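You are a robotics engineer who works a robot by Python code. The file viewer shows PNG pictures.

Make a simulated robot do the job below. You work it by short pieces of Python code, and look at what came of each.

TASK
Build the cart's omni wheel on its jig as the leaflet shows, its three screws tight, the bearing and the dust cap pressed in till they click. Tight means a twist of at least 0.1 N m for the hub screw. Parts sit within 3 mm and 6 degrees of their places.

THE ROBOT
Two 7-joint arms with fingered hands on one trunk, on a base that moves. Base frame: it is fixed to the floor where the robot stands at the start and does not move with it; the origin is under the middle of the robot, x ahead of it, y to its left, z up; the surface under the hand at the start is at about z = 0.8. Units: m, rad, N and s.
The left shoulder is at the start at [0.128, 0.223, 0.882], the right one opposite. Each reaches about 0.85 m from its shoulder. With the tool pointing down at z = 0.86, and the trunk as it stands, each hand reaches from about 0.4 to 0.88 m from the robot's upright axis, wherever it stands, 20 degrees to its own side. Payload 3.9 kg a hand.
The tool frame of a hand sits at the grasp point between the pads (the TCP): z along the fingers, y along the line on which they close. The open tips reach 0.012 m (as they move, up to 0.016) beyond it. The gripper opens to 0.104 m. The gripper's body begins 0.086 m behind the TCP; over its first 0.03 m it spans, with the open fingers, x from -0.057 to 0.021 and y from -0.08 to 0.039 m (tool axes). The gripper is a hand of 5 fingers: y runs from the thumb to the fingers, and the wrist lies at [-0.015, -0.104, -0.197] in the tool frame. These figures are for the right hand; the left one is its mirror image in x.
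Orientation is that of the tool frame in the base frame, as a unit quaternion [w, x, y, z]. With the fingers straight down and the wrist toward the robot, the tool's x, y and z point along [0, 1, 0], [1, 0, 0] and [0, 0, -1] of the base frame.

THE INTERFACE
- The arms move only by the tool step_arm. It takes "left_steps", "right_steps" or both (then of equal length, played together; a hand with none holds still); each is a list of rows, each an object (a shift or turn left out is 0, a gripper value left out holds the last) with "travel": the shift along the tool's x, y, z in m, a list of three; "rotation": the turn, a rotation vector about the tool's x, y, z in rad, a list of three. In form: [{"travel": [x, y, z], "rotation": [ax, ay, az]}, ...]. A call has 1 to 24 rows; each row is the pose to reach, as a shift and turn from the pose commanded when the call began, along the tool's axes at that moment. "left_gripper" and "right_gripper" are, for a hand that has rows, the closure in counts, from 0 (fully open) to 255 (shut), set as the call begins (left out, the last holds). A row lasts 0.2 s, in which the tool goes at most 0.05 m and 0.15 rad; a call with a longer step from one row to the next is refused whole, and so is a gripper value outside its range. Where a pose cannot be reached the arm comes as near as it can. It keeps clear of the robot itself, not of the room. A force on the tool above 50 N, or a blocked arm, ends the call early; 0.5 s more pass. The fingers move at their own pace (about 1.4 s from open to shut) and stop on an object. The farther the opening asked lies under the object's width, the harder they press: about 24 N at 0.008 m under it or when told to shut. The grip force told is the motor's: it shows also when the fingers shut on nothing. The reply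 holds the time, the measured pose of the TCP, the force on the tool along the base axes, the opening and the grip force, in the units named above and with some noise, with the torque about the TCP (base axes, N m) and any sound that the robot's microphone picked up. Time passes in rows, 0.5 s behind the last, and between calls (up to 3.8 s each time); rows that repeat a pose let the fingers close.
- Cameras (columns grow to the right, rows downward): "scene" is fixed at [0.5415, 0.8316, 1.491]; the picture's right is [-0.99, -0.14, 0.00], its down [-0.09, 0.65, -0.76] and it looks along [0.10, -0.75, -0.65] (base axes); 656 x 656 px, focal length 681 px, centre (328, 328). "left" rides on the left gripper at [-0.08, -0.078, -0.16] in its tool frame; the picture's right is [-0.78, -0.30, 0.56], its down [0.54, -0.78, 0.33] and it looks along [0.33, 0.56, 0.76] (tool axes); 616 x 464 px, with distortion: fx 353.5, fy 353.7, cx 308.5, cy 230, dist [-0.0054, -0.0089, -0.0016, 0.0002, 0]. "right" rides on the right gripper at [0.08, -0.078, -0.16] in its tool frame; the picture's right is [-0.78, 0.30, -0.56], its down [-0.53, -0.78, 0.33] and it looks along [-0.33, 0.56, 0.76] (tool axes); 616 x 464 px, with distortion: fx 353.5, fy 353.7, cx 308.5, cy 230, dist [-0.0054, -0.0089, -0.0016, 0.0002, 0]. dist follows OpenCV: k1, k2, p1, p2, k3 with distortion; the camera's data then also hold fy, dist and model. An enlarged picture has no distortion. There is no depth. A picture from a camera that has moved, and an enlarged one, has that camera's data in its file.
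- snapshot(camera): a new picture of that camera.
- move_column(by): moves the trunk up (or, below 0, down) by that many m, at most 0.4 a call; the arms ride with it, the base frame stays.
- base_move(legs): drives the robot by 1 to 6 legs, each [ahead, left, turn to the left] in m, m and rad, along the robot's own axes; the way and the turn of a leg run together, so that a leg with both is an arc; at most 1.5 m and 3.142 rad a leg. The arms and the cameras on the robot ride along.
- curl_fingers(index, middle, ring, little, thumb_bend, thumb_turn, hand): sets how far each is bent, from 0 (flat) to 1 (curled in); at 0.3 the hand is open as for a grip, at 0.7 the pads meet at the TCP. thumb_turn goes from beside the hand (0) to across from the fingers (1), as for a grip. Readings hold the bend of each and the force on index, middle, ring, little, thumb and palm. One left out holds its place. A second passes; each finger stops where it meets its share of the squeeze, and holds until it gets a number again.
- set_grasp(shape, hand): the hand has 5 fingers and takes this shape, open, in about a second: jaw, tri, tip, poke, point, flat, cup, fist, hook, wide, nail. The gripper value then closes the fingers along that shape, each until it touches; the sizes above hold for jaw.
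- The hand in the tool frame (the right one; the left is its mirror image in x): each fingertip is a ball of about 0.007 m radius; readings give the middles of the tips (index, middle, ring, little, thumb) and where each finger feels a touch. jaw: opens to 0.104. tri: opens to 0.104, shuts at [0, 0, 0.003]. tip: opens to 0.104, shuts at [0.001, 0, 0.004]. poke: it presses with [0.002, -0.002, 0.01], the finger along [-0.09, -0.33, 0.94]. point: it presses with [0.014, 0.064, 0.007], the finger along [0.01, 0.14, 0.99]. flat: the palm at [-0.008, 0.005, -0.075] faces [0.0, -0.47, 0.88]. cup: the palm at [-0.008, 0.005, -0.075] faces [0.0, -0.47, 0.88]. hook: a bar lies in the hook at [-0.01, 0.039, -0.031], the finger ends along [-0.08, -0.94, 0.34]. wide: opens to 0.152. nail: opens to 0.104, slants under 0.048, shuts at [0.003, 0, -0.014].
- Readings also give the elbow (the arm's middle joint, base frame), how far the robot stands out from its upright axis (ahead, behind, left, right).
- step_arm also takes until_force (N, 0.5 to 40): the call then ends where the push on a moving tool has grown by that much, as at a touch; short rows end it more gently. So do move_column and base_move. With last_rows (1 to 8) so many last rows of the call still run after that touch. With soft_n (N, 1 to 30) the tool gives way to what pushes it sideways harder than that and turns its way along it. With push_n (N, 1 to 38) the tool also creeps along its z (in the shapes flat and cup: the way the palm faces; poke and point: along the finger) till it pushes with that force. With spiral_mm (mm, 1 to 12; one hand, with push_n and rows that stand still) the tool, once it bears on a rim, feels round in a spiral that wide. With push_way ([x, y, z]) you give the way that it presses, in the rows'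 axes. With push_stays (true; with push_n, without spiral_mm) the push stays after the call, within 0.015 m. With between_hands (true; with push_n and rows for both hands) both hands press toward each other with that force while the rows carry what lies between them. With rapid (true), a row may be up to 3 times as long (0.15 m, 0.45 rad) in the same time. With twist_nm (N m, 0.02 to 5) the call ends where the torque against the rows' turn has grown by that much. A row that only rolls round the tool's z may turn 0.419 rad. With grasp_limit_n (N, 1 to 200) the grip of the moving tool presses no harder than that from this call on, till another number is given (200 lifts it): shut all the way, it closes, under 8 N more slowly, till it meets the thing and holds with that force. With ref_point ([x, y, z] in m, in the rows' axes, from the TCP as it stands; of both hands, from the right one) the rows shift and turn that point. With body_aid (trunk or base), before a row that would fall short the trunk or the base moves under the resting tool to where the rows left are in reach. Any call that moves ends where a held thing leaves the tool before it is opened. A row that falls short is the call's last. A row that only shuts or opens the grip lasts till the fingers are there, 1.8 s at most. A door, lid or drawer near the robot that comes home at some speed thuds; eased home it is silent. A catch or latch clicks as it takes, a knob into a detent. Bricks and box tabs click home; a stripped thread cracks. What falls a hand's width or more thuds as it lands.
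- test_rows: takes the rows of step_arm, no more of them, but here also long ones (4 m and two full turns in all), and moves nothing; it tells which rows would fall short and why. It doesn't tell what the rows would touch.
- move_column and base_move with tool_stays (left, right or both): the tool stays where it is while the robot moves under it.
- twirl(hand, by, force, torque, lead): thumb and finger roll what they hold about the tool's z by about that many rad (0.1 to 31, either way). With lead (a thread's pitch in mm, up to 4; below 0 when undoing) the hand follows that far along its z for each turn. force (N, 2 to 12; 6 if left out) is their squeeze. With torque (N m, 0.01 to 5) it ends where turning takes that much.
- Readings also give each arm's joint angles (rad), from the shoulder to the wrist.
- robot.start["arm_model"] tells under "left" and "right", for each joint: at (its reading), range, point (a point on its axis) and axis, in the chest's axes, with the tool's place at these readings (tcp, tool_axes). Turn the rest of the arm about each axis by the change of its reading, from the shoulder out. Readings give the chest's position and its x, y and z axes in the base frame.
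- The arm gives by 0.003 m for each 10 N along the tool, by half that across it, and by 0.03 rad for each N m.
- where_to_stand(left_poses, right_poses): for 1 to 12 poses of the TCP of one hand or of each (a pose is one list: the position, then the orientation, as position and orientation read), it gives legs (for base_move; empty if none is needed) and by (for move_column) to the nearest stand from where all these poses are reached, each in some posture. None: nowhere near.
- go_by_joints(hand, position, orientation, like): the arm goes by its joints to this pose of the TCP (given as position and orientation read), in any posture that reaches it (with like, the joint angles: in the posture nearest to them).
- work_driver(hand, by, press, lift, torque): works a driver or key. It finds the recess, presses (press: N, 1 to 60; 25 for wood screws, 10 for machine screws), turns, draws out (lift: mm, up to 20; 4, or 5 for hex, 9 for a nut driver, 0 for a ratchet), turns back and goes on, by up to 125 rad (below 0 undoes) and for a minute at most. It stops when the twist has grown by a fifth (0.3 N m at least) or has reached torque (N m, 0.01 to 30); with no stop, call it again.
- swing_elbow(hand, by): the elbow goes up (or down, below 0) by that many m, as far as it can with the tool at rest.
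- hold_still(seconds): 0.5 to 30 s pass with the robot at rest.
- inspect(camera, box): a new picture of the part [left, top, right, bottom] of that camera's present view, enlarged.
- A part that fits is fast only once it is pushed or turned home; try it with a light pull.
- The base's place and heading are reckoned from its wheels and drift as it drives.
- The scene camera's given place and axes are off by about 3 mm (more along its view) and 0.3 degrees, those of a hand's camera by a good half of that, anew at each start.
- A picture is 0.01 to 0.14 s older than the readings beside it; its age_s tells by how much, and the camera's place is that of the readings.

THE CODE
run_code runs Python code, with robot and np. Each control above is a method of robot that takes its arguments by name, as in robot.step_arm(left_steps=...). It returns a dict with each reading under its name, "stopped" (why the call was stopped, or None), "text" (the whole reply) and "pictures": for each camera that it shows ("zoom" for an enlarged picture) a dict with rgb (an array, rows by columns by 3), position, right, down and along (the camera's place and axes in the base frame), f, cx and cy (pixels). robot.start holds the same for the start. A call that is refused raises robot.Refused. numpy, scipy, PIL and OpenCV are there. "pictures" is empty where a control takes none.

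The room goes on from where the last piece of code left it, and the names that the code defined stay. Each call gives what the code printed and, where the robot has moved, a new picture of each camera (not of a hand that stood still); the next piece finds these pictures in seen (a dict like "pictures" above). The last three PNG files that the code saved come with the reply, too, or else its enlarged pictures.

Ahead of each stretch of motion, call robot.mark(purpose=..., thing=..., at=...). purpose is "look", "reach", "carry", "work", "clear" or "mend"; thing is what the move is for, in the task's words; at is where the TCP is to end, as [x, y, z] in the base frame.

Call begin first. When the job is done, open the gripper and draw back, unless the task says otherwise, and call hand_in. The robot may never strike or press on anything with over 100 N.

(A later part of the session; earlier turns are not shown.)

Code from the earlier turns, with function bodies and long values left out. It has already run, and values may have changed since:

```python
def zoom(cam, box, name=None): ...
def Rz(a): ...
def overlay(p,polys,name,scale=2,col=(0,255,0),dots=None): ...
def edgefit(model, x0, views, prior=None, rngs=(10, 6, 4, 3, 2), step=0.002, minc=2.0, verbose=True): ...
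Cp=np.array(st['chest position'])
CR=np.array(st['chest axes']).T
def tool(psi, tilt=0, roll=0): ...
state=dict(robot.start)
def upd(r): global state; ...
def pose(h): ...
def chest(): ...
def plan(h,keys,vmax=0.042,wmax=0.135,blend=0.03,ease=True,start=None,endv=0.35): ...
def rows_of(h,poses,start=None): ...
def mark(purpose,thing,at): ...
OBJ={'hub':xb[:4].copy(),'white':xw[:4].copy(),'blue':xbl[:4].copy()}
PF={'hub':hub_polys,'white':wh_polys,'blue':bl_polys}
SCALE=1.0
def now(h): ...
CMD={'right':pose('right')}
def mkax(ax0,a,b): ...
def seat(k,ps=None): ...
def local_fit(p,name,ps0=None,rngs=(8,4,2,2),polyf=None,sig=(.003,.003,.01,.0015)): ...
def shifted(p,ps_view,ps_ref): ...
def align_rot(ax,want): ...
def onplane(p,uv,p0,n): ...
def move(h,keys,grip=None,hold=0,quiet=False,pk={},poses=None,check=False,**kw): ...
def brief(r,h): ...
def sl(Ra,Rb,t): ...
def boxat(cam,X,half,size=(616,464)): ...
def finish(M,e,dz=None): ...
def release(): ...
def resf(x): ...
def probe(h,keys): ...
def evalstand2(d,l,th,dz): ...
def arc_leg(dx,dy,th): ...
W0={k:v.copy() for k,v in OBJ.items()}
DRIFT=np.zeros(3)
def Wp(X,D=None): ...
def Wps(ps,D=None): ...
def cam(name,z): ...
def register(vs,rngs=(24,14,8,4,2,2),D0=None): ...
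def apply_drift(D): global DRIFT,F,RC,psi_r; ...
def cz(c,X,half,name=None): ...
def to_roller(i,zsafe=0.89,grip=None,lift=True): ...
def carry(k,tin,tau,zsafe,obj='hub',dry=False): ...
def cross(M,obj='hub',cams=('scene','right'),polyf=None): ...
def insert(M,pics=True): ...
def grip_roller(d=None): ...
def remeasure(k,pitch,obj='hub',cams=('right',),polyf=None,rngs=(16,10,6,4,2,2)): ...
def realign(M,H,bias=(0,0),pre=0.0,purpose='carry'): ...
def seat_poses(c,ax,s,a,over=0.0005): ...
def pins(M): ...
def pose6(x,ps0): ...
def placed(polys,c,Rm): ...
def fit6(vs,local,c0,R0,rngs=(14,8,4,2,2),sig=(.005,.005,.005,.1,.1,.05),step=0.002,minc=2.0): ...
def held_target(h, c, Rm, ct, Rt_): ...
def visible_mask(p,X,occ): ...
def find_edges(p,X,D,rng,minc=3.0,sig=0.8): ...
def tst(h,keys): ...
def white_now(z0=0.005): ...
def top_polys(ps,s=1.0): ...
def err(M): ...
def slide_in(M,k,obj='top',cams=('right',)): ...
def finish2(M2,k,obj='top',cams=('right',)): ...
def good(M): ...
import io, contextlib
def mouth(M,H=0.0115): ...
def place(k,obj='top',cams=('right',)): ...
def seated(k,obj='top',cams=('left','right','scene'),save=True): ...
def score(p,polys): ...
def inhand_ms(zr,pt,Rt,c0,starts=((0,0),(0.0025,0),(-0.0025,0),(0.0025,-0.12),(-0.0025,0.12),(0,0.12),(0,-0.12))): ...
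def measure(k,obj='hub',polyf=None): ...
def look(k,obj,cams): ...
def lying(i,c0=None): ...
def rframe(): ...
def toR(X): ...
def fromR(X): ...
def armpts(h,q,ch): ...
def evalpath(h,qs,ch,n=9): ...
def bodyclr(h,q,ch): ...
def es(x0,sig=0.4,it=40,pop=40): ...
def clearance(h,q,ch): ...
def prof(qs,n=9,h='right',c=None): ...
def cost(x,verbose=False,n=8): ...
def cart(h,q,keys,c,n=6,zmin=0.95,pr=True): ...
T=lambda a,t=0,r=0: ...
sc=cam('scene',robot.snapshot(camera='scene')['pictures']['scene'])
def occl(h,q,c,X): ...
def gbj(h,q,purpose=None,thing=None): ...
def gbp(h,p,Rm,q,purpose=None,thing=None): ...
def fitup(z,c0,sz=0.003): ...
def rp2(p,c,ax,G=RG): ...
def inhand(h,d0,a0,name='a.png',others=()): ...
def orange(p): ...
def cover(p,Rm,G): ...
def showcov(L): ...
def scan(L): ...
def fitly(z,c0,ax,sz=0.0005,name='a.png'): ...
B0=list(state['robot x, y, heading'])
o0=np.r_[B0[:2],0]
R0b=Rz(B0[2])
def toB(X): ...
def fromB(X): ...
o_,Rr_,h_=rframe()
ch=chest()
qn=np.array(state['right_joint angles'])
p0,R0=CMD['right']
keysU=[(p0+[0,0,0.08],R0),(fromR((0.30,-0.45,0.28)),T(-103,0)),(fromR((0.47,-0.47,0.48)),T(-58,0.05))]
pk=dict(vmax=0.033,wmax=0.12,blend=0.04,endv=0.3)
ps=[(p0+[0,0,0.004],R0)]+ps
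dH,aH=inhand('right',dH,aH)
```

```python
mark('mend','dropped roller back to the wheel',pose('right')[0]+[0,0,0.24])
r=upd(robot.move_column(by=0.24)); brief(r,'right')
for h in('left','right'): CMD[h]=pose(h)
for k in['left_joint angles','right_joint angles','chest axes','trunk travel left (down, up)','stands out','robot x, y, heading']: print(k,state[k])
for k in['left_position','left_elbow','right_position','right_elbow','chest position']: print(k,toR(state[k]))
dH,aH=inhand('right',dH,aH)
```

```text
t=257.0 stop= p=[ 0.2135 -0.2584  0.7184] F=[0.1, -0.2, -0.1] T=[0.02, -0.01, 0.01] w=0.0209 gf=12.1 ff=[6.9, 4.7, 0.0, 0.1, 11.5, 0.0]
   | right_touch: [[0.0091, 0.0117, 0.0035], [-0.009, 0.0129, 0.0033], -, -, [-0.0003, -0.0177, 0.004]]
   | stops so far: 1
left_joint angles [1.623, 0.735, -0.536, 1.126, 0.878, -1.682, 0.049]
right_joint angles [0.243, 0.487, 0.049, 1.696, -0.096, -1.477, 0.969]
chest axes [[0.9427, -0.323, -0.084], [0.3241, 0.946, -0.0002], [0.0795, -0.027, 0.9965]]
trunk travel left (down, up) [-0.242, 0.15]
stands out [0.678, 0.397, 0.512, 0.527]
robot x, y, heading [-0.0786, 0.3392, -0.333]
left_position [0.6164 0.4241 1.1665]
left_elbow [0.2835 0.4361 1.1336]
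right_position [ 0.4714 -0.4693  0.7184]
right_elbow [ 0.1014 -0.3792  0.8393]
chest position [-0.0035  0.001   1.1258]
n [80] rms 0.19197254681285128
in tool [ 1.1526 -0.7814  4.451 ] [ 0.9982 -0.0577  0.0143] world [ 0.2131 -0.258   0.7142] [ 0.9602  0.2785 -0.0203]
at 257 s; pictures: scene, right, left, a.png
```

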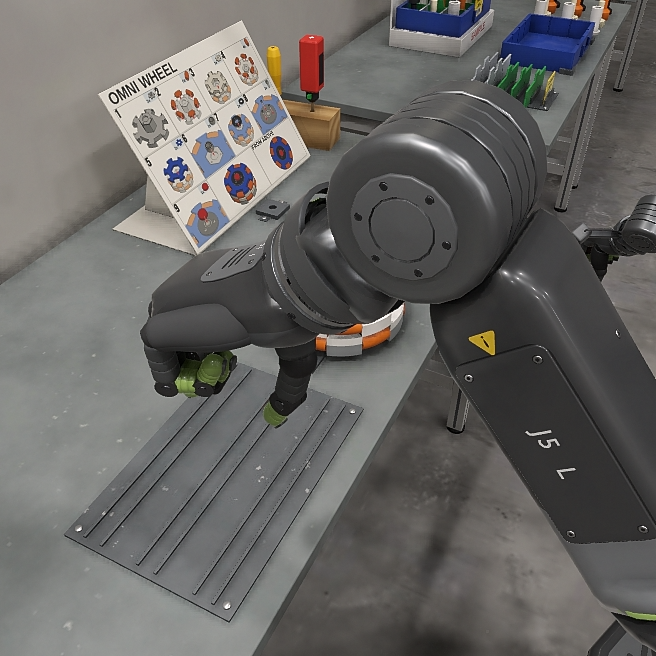

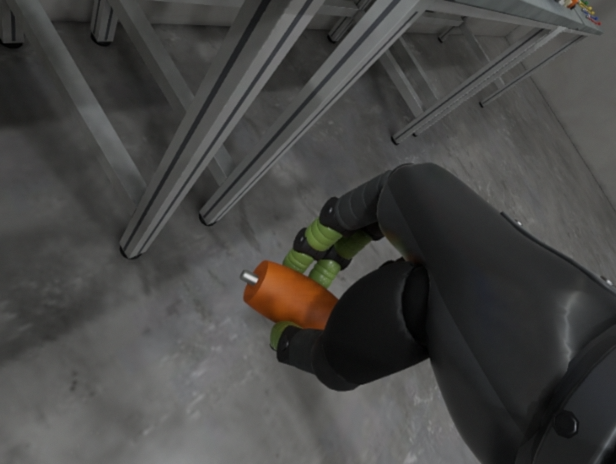

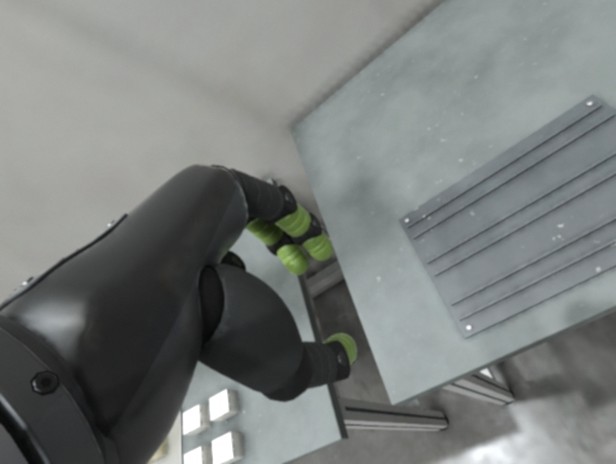

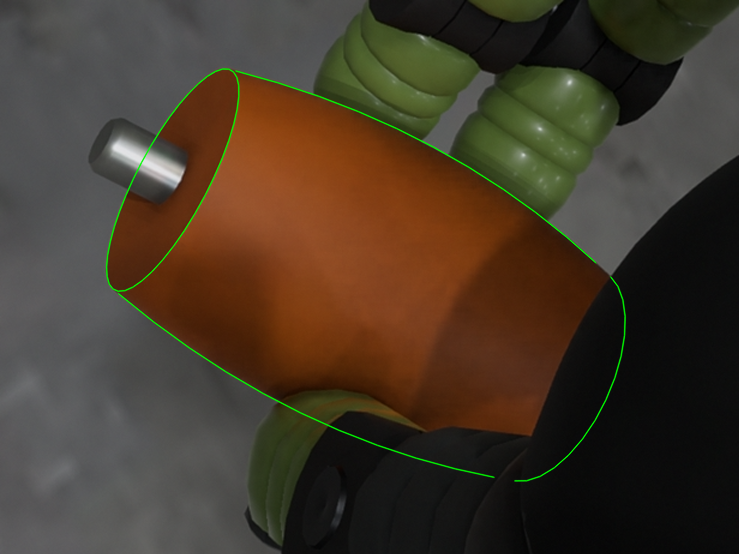

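```python
o_,Rr_,h_=rframe(); hd=h_; ch=chest()
def eq(XB,S): return fromR(np.array(XB)-np.r_[S,0])   # pose as it will be relative to the robot at stand S (B0 coords)
qn=np.array(state['right_joint angles'])
for S in [(-0.03,-0.15),(-0.07,-0.15),(0.0,-0.15)]:
    k5=eq((0.398,-0.069,0.868),S); R5=T(0,0.45)
    keysR=[(fromR((0.47,-0.38,0.88)),T(-30,0.15)),(k5+[0,0,0.075],R5),(k5,R5)]
    print(S,tst('right',keysR))
    q=cart('right',qn,keysR,ch,pr=False,zmin=0.3)[-1]; print(q.round(2),clearance('right',q,ch)[3])
Lp=fromR((0.30,0.46,0.90)); RLp=T(35,0.1); print(tst('left',[(Lp,RLp)]))
ql=cart('left',np.array(state['left_joint angles']),[(Lp,RLp)],ch,pr=False,zmin=0.3)[-1]; print(ql.round(2),clearance('left',ql,ch)[3])
sc['position']=eq(toB(cam('scene',robot.snapshot(camera='scene')['pictures']['scene'])['position']),(-0.03,-0.15))
print([round(occl('left',ql,ch,eq(X,(-0.03,-0.15))),3) for X in [(0.482,-0.068,0.88),(0.39,-0.07,0.87),(0.48,-0.38,0.81),(0.4,-0.647,0.81)]])
```

```text
(-0.03, -0.15) every row is in reach
[ 0.49 -0.1  -1.07  1.98 -0.64 -1.66  0.87] [ 0.1727 -0.1725  0.8289]
(-0.07, -0.15) every row is in reach
[ 0.64 -0.05 -1.07  1.89 -0.49 -1.64  0.96] [ 0.2165 -0.1882  0.8513]
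(0.0, -0.15) every row is in reach
[ 0.37 -0.14 -1.07  2.05 -0.75 -1.65  0.8 ] [ 0.1348 -0.1601  0.8162]
every row is in reach
[ 0.71  2.06 -1.07  2.49  0.62 -0.92  1.69] [-0.0416  0.5203  1.2408]
[np.float64(0.088), np.float64(0.032), np.float64(0.09), np.float64(0.119)]
at 257 s; pictures: scene
```

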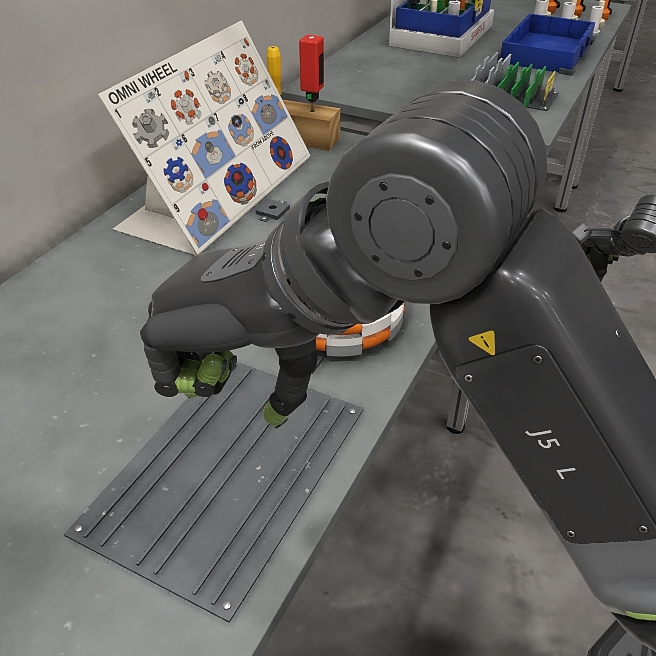

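```python
scB=toB(cam('scene',robot.snapshot(camera='scene')['pictures']['scene'])['position'])
for tg,ps_ in [((0.33,0.56,0.90),60),((0.45,0.58,0.90),45),((0.2,0.62,0.90),80),((0.1,0.40,0.62),20),((0.12,0.5,0.70),45),((0.55,0.55,0.92),30)]:
    Lp=fromR(tg); RLp=T(ps_,0.2); ql=cart('left',np.array(state['left_joint angles']),[(Lp,RLp)],ch,pr=False,zmin=0.3)[-1]; o=[]
    for S in[(-0.05,-0.15),(0.15,-0.2)]:
        sc['position']=eq(scB,S); o.append([float(round(occl('left',ql,ch,eq(X,S)),3)) for X in [(0.482,-0.068,0.88),(0.39,-0.07,0.87),(0.482,-0.068,1.0)]])
    print(tg,ql.round(2),clearance('left',ql,ch)[3].round(2),o,tst('left',[(Lp,RLp)])[:60])
```

```text
(0.33, 0.56, 0.9) [ 0.56  1.93 -0.9   2.24  0.65 -1.17  1.91] [-0.    0.53  1.22] [[0.07, 0.051, 0.131], [-0.023, -0.04, 0.031]] every row is in reach
(0.45, 0.58, 0.9) [ 0.4   1.61 -0.51  1.86  0.71 -1.06  1.37] [0.05 0.55 1.13] [[0.055, 0.05, 0.109], [0.016, 0.012, 0.069]] every row is in reach
(0.2, 0.62, 0.9) [ 0.83  2.19 -1.34  2.3   0.65 -1.15  2.07] [-0.08  0.5   1.25] [[0.142, 0.115, 0.191], [0.017, -0.013, 0.067]] every row is in reach
(0.1, 0.4, 0.62) [ 0.4   1.32 -2.18  2.03 -0.96 -1.45  2.64] [0.05 0.54 1.03] [[0.268, 0.222, 0.293], [0.091, 0.037, 0.126]] every row is in reach
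(0.12, 0.5, 0.7) [ 0.79  1.73 -2.3   2.23 -0.68 -1.25  2.71] [-0.    0.55  1.14] [[0.264, 0.231, 0.283], [0.09, 0.045, 0.117]] every row is in reach
(0.55, 0.55, 0.92) [ 0.76  1.21 -0.5   1.58  0.72 -1.13  0.77] [0.12 0.53 1.04] [[0.05, 0.056, 0.096], [0.049, -0.004, 0.091]] every row is in reach
at 257 s; pictures: scene
```

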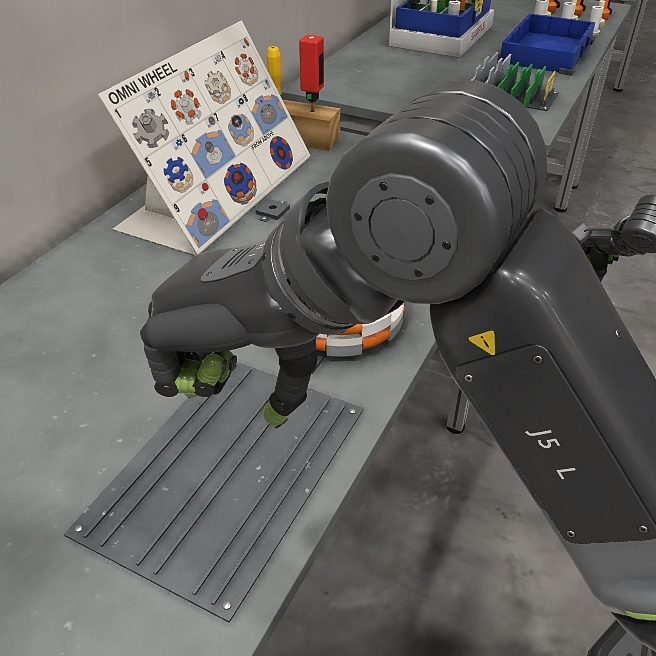

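```python
def move2(keysL,keysR,pkL={},pkR={},gl=None,gr=None,**kw):
    pl=plan('left',keysL,start=CMD['left'],**pkL); pr_=plan('right',keysR,start=CMD['right'],**pkR); n=max(len(pl),len(pr_)); assert n<=24,n
    pl+=[pl[-1]]*(n-len(pl)); pr_+=[pr_[-1]]*(n-len(pr_))
    a=dict(left_steps=rows_of('left',pl,CMD['left']),right_steps=rows_of('right',pr_,CMD['right']))
    t=robot.test_rows(**a)['text']
    if not t.startswith('every row is in reach'): print(t); raise RuntimeError('reach')
    if gl is not None: a['left_gripper']=gl
    if gr is not None: a['right_gripper']=gr
    r=upd(robot.step_arm(**a,**kw))
    if r['stopped']:
        for h in('left','right'): CMD[h]=pose(h)
    else: CMD['left']=pl[-1]; CMD['right']=pr_[-1]
    brief(r,'right'); return r
def arms():
    for h in('left','right'): print(h,'q',state[h+'_joint angles'],'elbow B',toB(state[h+'_elbow']).round(3),'tcp B',toB(state[h+'_position']).round(3))
S1_=(-0.05,-0.15); k5=eq((0.398,-0.069,0.868),S1_); R5=T(0,0.43)
keysR=[(fromR((0.48,-0.36,0.88)),T(-32,0.15)),(k5+[0,0,0.085],R5)]
mark('mend','dropped roller back to the wheel',keysR[-1][0])
r=move2([(fromR((0.55,0.56,0.92)),T(30,0.2))],keysR,pkL=dict(vmax=0.025),pkR=dict(vmax=0.033,wmax=0.12,blend=0.05))
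arms(); dH,aH=inhand('right',dH,aH)
```

```text
t=262.4 stop= p=[0.3668 0.2693 0.9565] F=[0.1, -0.1, -0.5] T=[-0.01, -0.02, -0.03] w=0.0209 gf=12.0 ff=[6.7, 4.7, 0.1, 0.0, 11.3, 0.0]
   | right_touch: [[0.0094, 0.0123, 0.0038], [-0.0095, 0.0123, 0.003], -, -, [0.0004, -0.0174, 0.0035]]
   | stops so far: 1
left q [0.677, 1.154, -0.342, 1.567, 0.689, -1.171, 0.698] elbow B [-0.172  0.52   1.02 ] tcp B [0.251 0.558 0.921]
right q [0.909, -0.072, -1.11, 2.033, -0.276, -1.969, 0.991] elbow B [-0.023 -0.181  0.909] tcp B [0.143 0.078 0.956]
n [78] rms 0.15867112724704074
in tool [ 1.5465 -1.1082  3.8943] [ 0.9983 -0.0568  0.014 ] world [0.3686 0.2705 0.9523] [ 0.2821  0.9588 -0.0334]
at 262 s; pictures: scene, right, left, a.png
```

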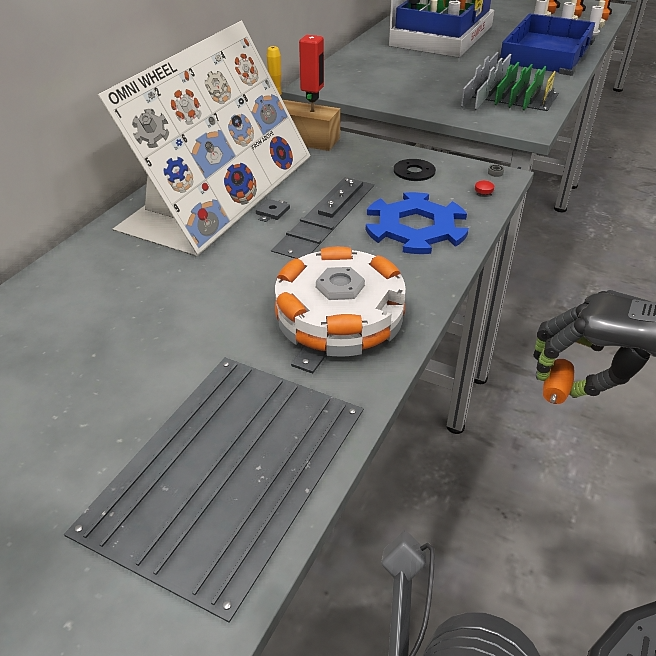

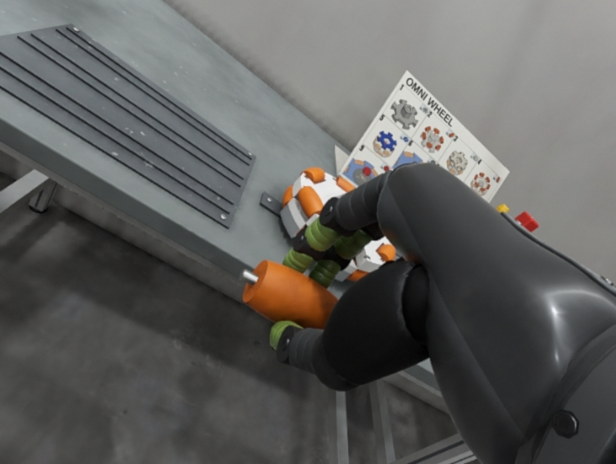

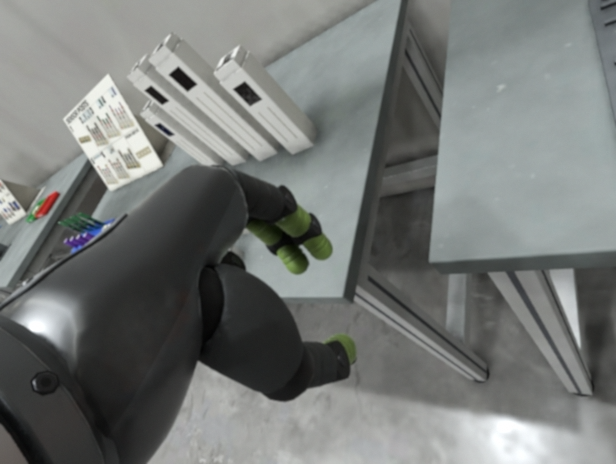

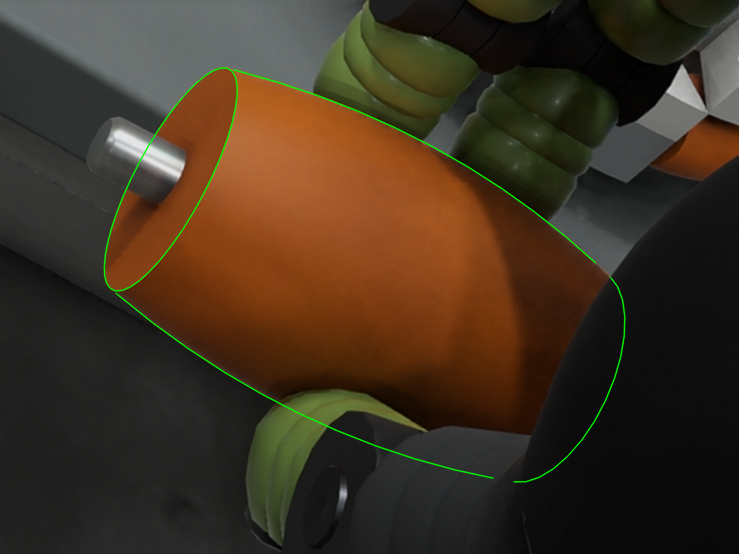

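```python
bx=toB(np.r_[state['robot x, y, heading'][:2],0]); d=Rz(hd).T@(fromB(np.r_[S1_,0])-np.r_[state['robot x, y, heading'][:2],0]); print(bx,d)
mark('mend','dropped roller back to the wheel',pose('right')[0]+Rz(hd)@d)
r=upd(robot.base_move(legs=[[float(d[0]),float(d[1]),0.0]])); brief(r,'right')
for h in('left','right'): CMD[h]=pose(h)
o_,Rr_,h_=rframe(); hd=h_; print(state['robot x, y, heading'],toB(o_)); arms()
```

```text
[-0.3015  0.0011  0.    ] [ 0.2524 -0.1496  0.    ]
t=264.8 stop= p=[0.5498 0.0554 0.9562] F=[0.5, -0.8, -0.7] T=[0.0, 0.0, 0.0] w=0.0209 gf=12.3 ff=[6.7, 4.5, 0.0, 0.0, 11.4, 0.0]
   | right_touch: [[0.0088, 0.0117, 0.0034], [-0.0091, 0.0132, 0.0035], -, -, [0.0001, -0.0171, 0.0045]]
   | stops so far: 1
[0.1051, 0.1224, -0.321] [-0.0579 -0.1452  0.    ]
left q [0.677, 1.154, -0.342, 1.573, 0.688, -1.175, 0.7] elbow B [0.067 0.377 1.02 ] tcp B [0.49  0.414 0.922]
right q [0.911, -0.072, -1.11, 2.032, -0.276, -1.969, 0.99] elbow B [ 0.221 -0.328  0.91 ] tcp B [ 0.385 -0.066  0.956]
at 265 s; pictures: scene, right, left
```

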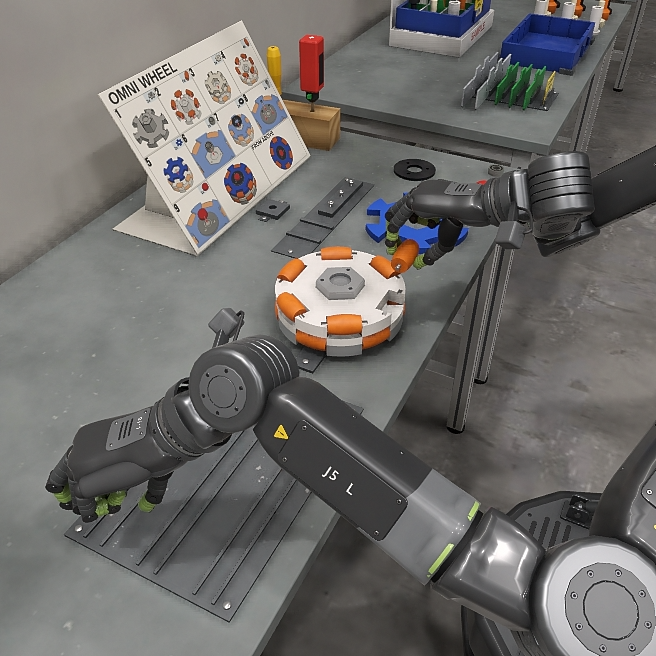

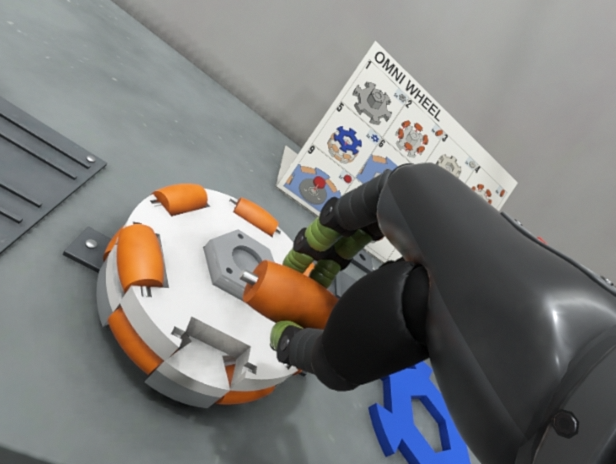

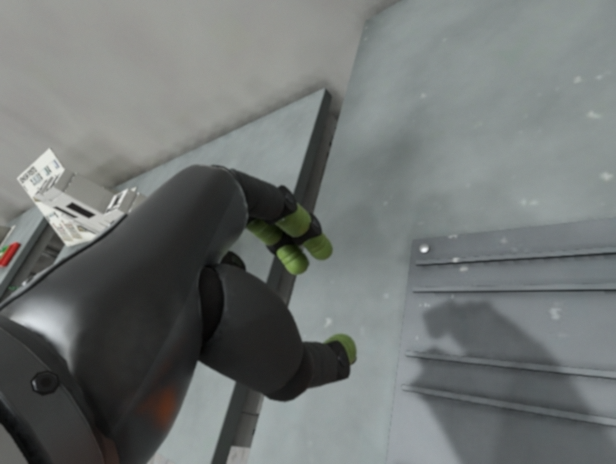

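```python
c_=np.r_[W0['hub'][:2],0]; X=(np.r_[OBJ['top'][:2],0]-c_-np.r_[DRIFT[:2],0])@Rz(DRIFT[2])+c_
W0['top']=np.array([X[0],X[1],OBJ['top'][2]-DRIFT[2],OBJ['top'][3]]); W0.pop('white',None); print(W0['top'],Wps(W0['top']),OBJ['top'])
vt=cam('right',zoom('right',[70,175,370,401])); vb=cam('right',zoom('right',[340,350,490,463]))
D=register([('top',vt),('blue',vb)]); print(D)
```

```text
[0.6404 0.02   0.1937 0.8672] [0.6417 0.0213 0.1997 0.8672] [0.6417 0.0213 0.1997 0.8672]
n [213, 169] rms 0.27961223284591097
drift [0.0035 0.0085 0.0115 0.0008]
[0.0035 0.0085 0.0115]
at 265 s; pictures: a.png, b.png
```

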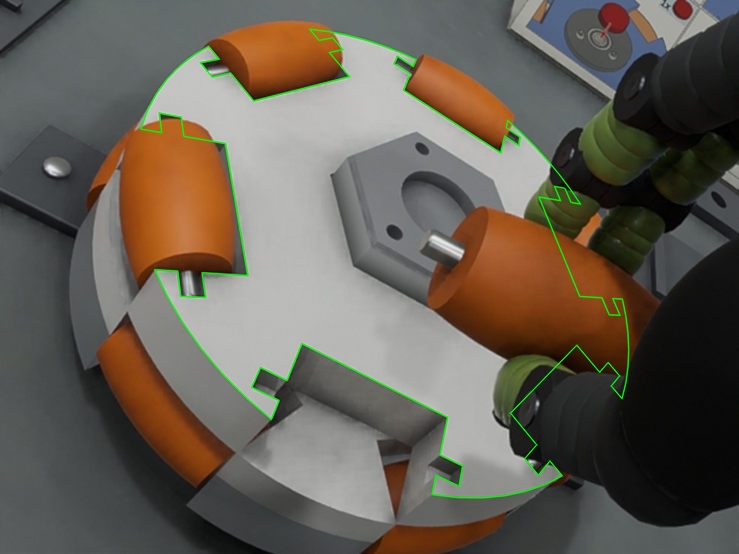

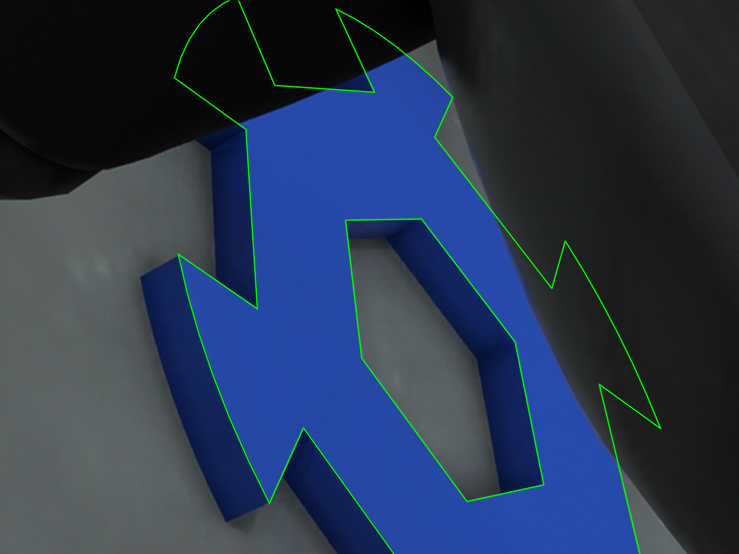

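```python
apply_drift(D); print(OBJ)
def lookR(k=5,obj='top',scene=True):
    global dH,aH
    with contextlib.redirect_stdout(io.StringIO()):
        vs=[cam('right',zoom('right',b)) for b in([40,200,366,444],[100,40,426,284])]; ps0=OBJ[obj]; f=PF[obj]
        ps=edgefit(lambda x:[(dict(v),f(x,SCALE)) for v in vs],ps0,vs,prior=lambda x:(x-ps0)/np.array((.003,.003,.01,.001)),rngs=(10,5,3,2),step=0.002)
        zr=dict(cam('right',zoom('right',[220,240,360,345])),orange=1); pt,Rt=now('right'); c0=pt+Rt@dH; ax0=Rt@aH; V=[zr]
        if scene:
            psv=local_fit(cz('scene',np.r_[ps[:2],ps[3]],75),obj); V.append(dict(shifted(cz('scene',c0,45),psv,ps),orange=1))
        def model(x):
            cc=c0+x[:3]; aa=mkax(ax0,x[3],x[4]); return [(dict(v),rp2(v,cc,aa*np.sign(aa@(cc-v['position'])))) for v in V]
        x=edgefit(model,np.zeros(5),V,prior=lambda x:x/np.array([.002,.002,.002,.05,.05]),rngs=(10,6,4,2,2),step=0.001,minc=1.5)
    for (p,pl),n in zip(model(x),'abc'): overlay(p,pl+f(ps,SCALE),n+'.png',1.1)
    s,a=seat(k,ps); M=dict(c=c0+x[:3],ax=mkax(ax0,x[3],x[4]),s=s,a=a,ps=ps); dH=Rt.T@(M['c']-pt); aH=Rt.T@M['ax']
    print('wheel-OBJ',((ps-ps0)*1000).round(1),'in tool',(dH*1000).round(1),aH.round(3),'err',err(M).round(1),(Rz(a).T@M['ax']).round(3)); return M
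s,a=seat(5,OBJ['top']); pt,Rt=now('right'); Rn=tool(a+np.pi,0.45); dR=align_rot(Rn@aH,Rz(a)@[0,1,0]); Rn=dR@Rn
hov=s+[0,0,0.021]-Rn@dH; p0,R0=CMD['right']
mark('carry','roller to its notch',hov)
r=move('right',[(hov+[0,0,0.025],Rn),(hov,Rn)],pk=dict(vmax=0.022,blend=0.01,endv=0.25),check=True); arms()
M=lookR()
```

```text
{'hub': array([0.6436, 0.029 , 0.2048, 0.8341]), 'white': array([ 0.9708,  0.0477, -0.9303,  0.833 ]), 'blue': array([ 0.541 , -0.2683, -0.9829,  0.8132]), 'top': array([0.644 , 0.0285, 0.2052, 0.8672])}
t=266.8 stop= p=[0.5627 0.054  0.8903] F=[0.2, 0.0, 0.1] T=[0.01, 0.0, 0.03] w=0.0209 gf=11.8 ff=[6.7, 4.5, 0.1, 0.1, 11.4, 0.0]
   | right_touch: [[0.0091, 0.0112, 0.004], [-0.0089, 0.0134, 0.0029], -, -, [-0.0004, -0.0167, 0.0039]]
   | stops so far: 1
left q [0.677, 1.154, -0.342, 1.571, 0.688, -1.173, 0.7] elbow B [0.068 0.373 1.021] tcp B [0.49  0.413 0.922]
right q [0.824, 0.002, -1.208, 1.941, -0.344, -1.812, 1.159] elbow B [ 0.202 -0.349  0.888] tcp B [ 0.397 -0.063  0.89 ]
wheel-OBJ [-0.6  0.5  1.3  1. ] in tool [ 1.8 -1.5  3.2] [ 0.998 -0.056  0.012] err [ 0.1 -1.9 21. ] [ 0.    -1.     0.001]
at 267 s; pictures: scene, right, a.png, b.png
```

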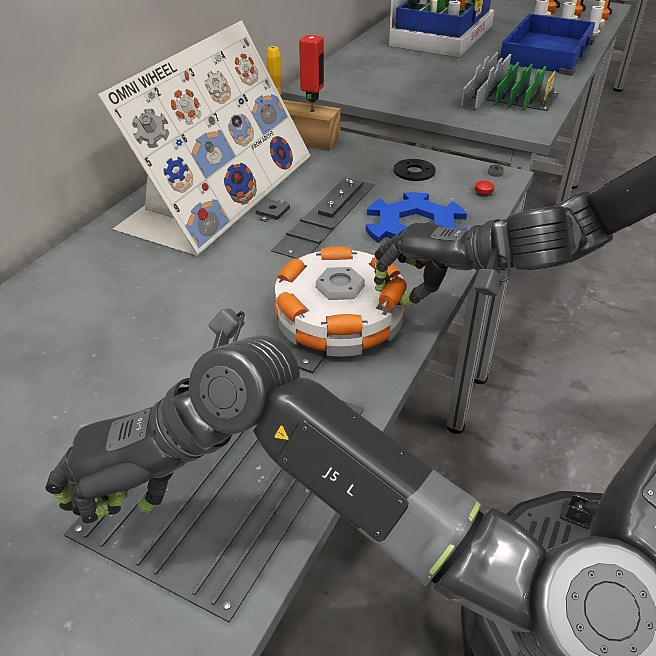

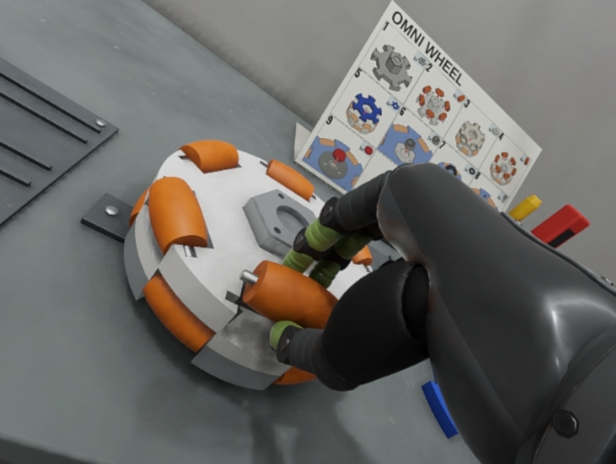

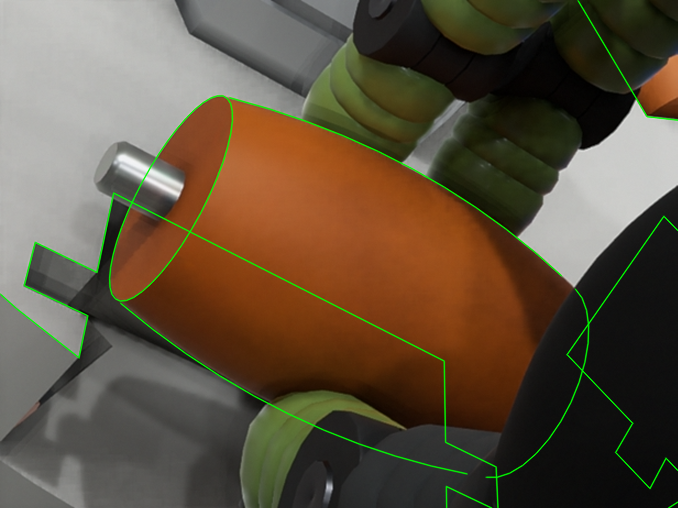

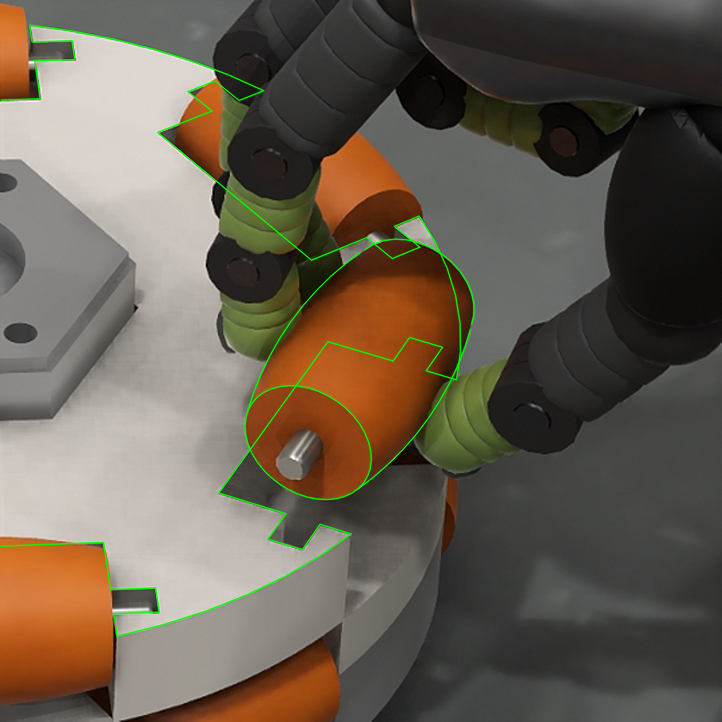

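```python
def mouthR(M,H=0.0115):
    c,ax,s,a=[M[k] for k in('c','ax','s','a')]
    p0,R0=CMD['right']; pt,Rt=now('right'); dR=align_rot(ax,Rz(a)@[0,1,0]); off=c-pt
    pe=p0+(s-c)*[0.9,0.9,1]+(off-dR@off); H0=(c-s)[2]
    hs=[max(H0-0.001,0.0175),0.017,0.016,(0.016+H)/2,H]
    mark('carry','roller into its notch',pe+[0,0,H])
    return move('right',None,poses=[(pe+[0,0,h],dR@R0) for h in hs])
mouthR(M); M=lookR(); print('good',good(M))
```

```text
t=268.2 stop= p=[0.5612 0.052  0.8825] F=[0.1, 0.0, -0.5] T=[-0.01, 0.0, 0.02] w=0.0209 gf=12.2 ff=[6.7, 4.7, 0.0, 0.0, 11.4, 0.0]
   | right_touch: [[0.0085, 0.0128, 0.004], [-0.0092, 0.0134, 0.0025], -, -, [-0.0001, -0.017, 0.0044]]
   | stops so far: 1
wheel-OBJ [-1.  -1.4 -0.3  1.5] in tool [ 1.8 -1.4  3.3] [ 0.998 -0.056  0.011] err [ 0.6  0.7 12. ] [ 0.001 -1.     0.002]
good True
at 268 s; pictures: scene, right, a.png, b.png
```

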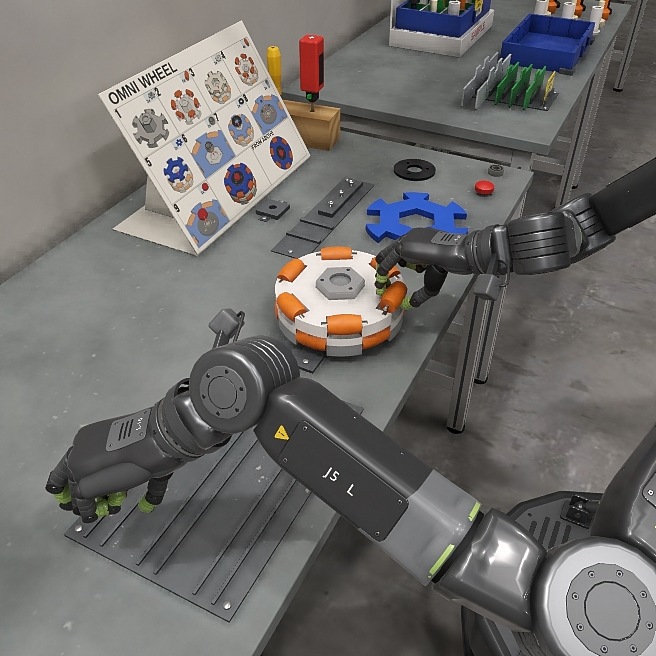

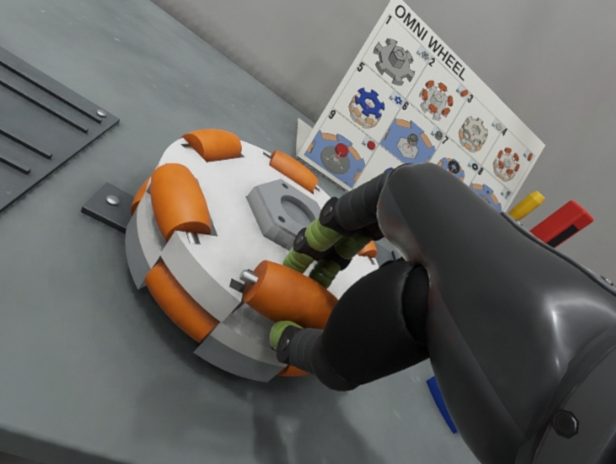

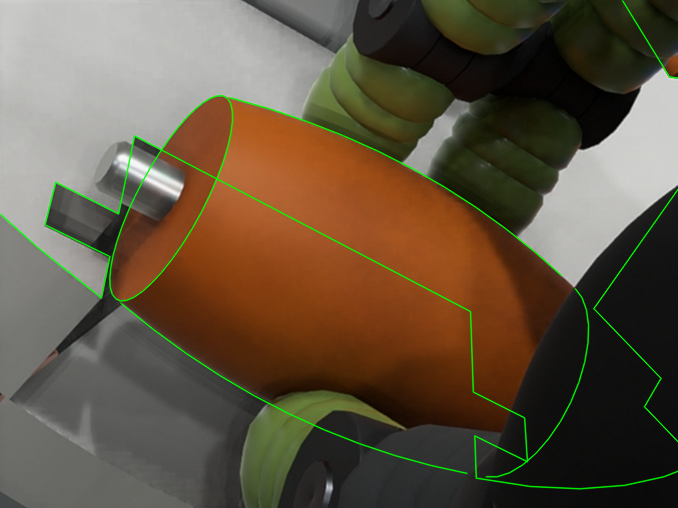

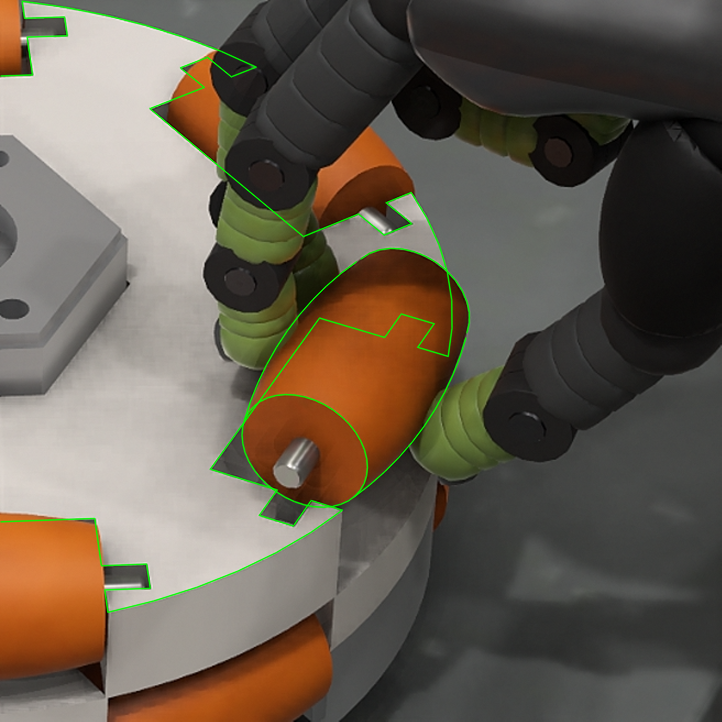

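```python
def insertR(M,over=0.0005):
    c,ax,s,a=[M[k] for k in('c','ax','s','a')]
    p0,R0=CMD['right']; pt,Rt=now('right'); dR=align_rot(ax,Rz(a)@[0,1,0]); off=c-pt
    pe=p0+(s-c)*[0.8,0.8,1]+(off-dR@off); H=(c-s)[2]
    PS=[(pe+[0,0,hh],dR@R0) for hh in np.linspace(H-0.002,-over,4)]
    mark('carry','roller into its notch',PS[-1][0]); return move('right',None,poses=PS,until_force=3.5)
insertR(M); M=lookR(); P=pins(M)
```

```text
t=269.8 stop=stopped in row 4 (right hand): the force on the tool changed p=[0.5616 0.0526 0.8723] F=[1.2, -0.2, 1.1] T=[0.0, -0.02, 0.01] w=0.0216 gf=12.2 ff=[8.9, 5.6, 0.0, 0.0, 13.0, 0.1]
   | right_touch: [[0.0078, 0.0119, 0.0043], [-0.008, 0.013, 0.0036], -, -, [0.0013, -0.0167, 0.0042]]
   | stops so far: 1
wheel-OBJ [-0.1 -0.7  1.6  0.4] in tool [ 1.8 -0.9  3.5] [ 0.998 -0.046 -0.049] err [ 0.6 -0.1  3.1] [ 0.018 -0.998  0.061]
pins (radial,tang,up) [[1.1, -28.0, 4.8], [0.1, 27.9, 1.4]]
at 270 s; pictures: scene, right, a.png, b.png
```

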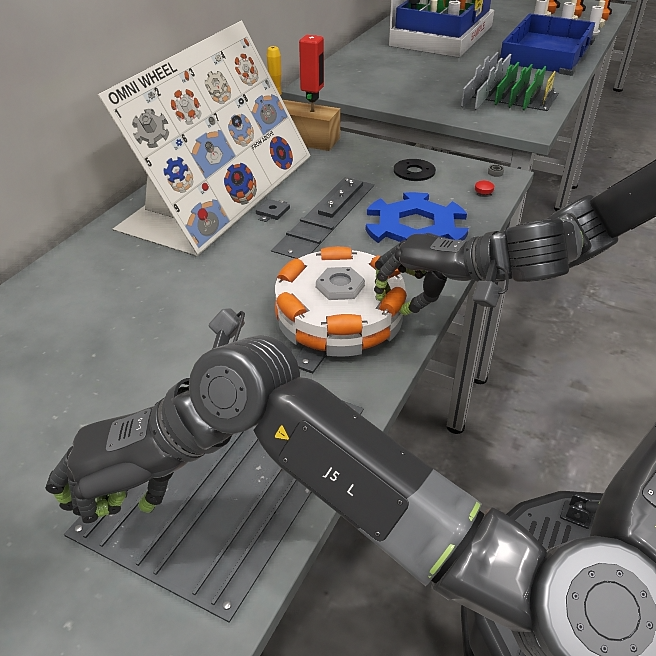

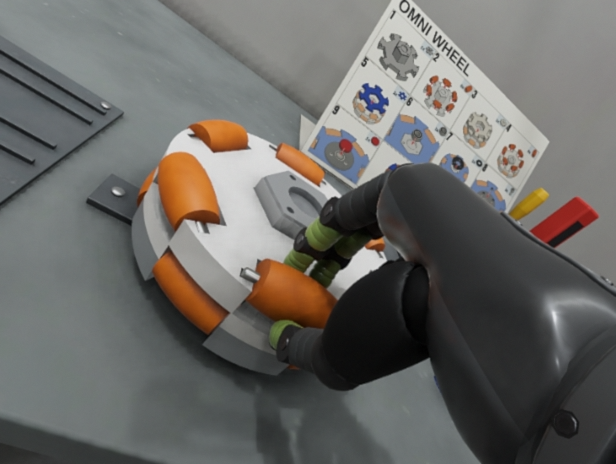

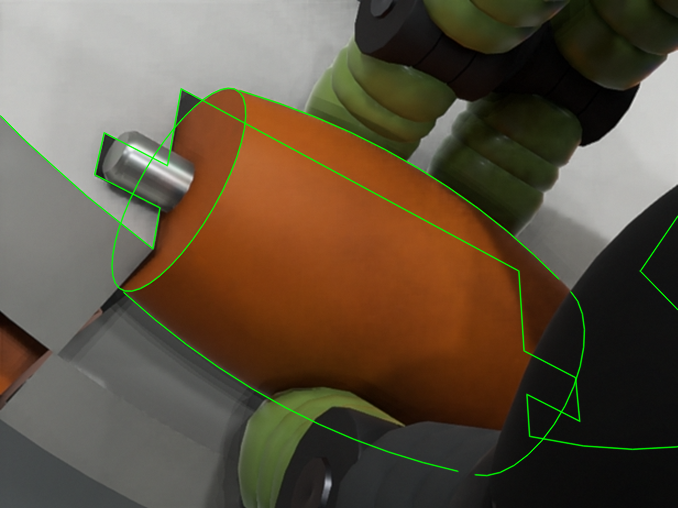

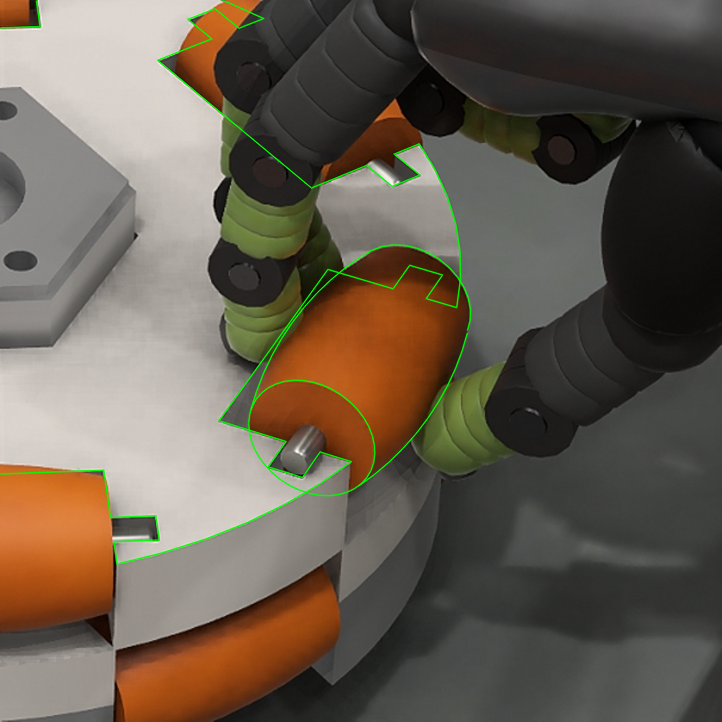

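```python
p0,R0=CMD['right']; t=p0+Rz(M['a'])@np.array([-0.0005,0,0.0003])
mark('clear','seated roller',t); r=move('right',None,poses=[(t,R0)],grip=150)
P=seated(5,cams=('right','scene')); cz('right',M['s'],70,'c.png'); print(state['right_fingertips'])
```

```text
t=271.4 stop= p=[0.5618 0.0521 0.8722] F=[-0.3, -1.0, -0.4] T=[0.03, 0.02, -0.02] w=0.041 gf=0.1 ff=[0.0, 0.0, 0.0, 0.0, 0.0, 0.1]
   | stops so far: 1
n [73, 95] rms 0.33510414483400885
pins (radial,tang,up) [[-0.8, 28.3, -1.1], [-0.5, -27.7, -0.8]]
[[0.0087, 0.0281, 0.0039], [-0.0097, 0.0271, 0.0039], [-0.0248, -0.0065, -0.0558], [-0.0365, -0.0069, -0.0636], [0.0001, -0.0297, 0.0037]]
at 271 s; pictures: scene, right, a.png, b.png, c.png
```

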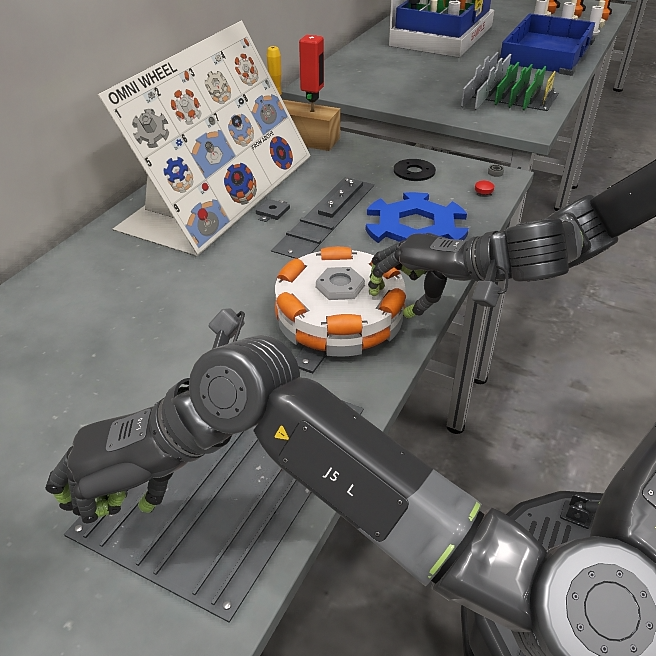

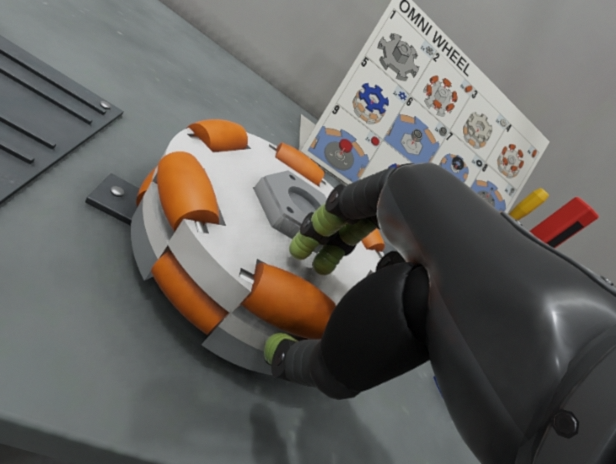

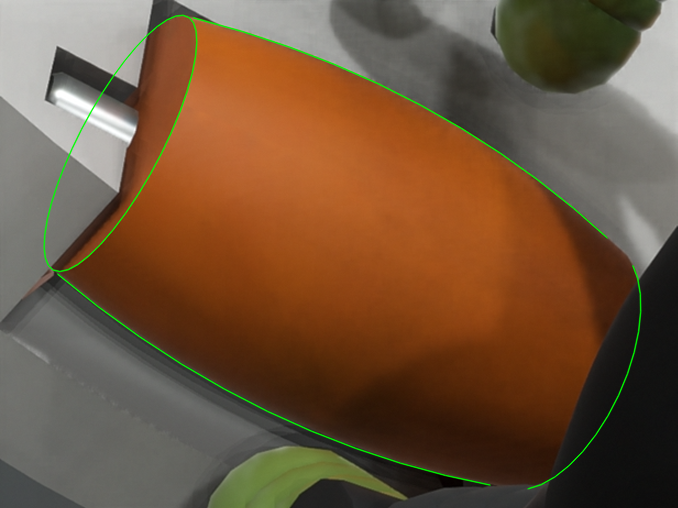

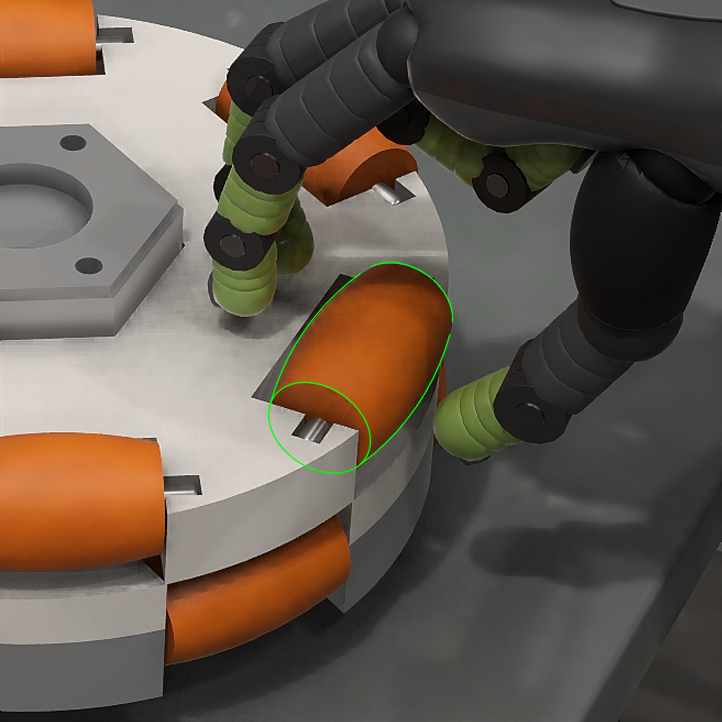

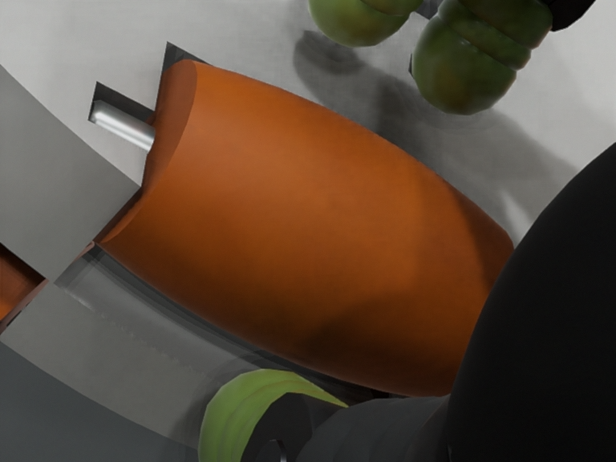

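```python
zoom('scene',[150,70,300,220],'a.png'); zoom('scene',[170,135,290,255],'b.png'); zoom('right',[300,0,560,196],'c.png')
```

```text
at 271 s; pictures: a.png, b.png, c.png
```

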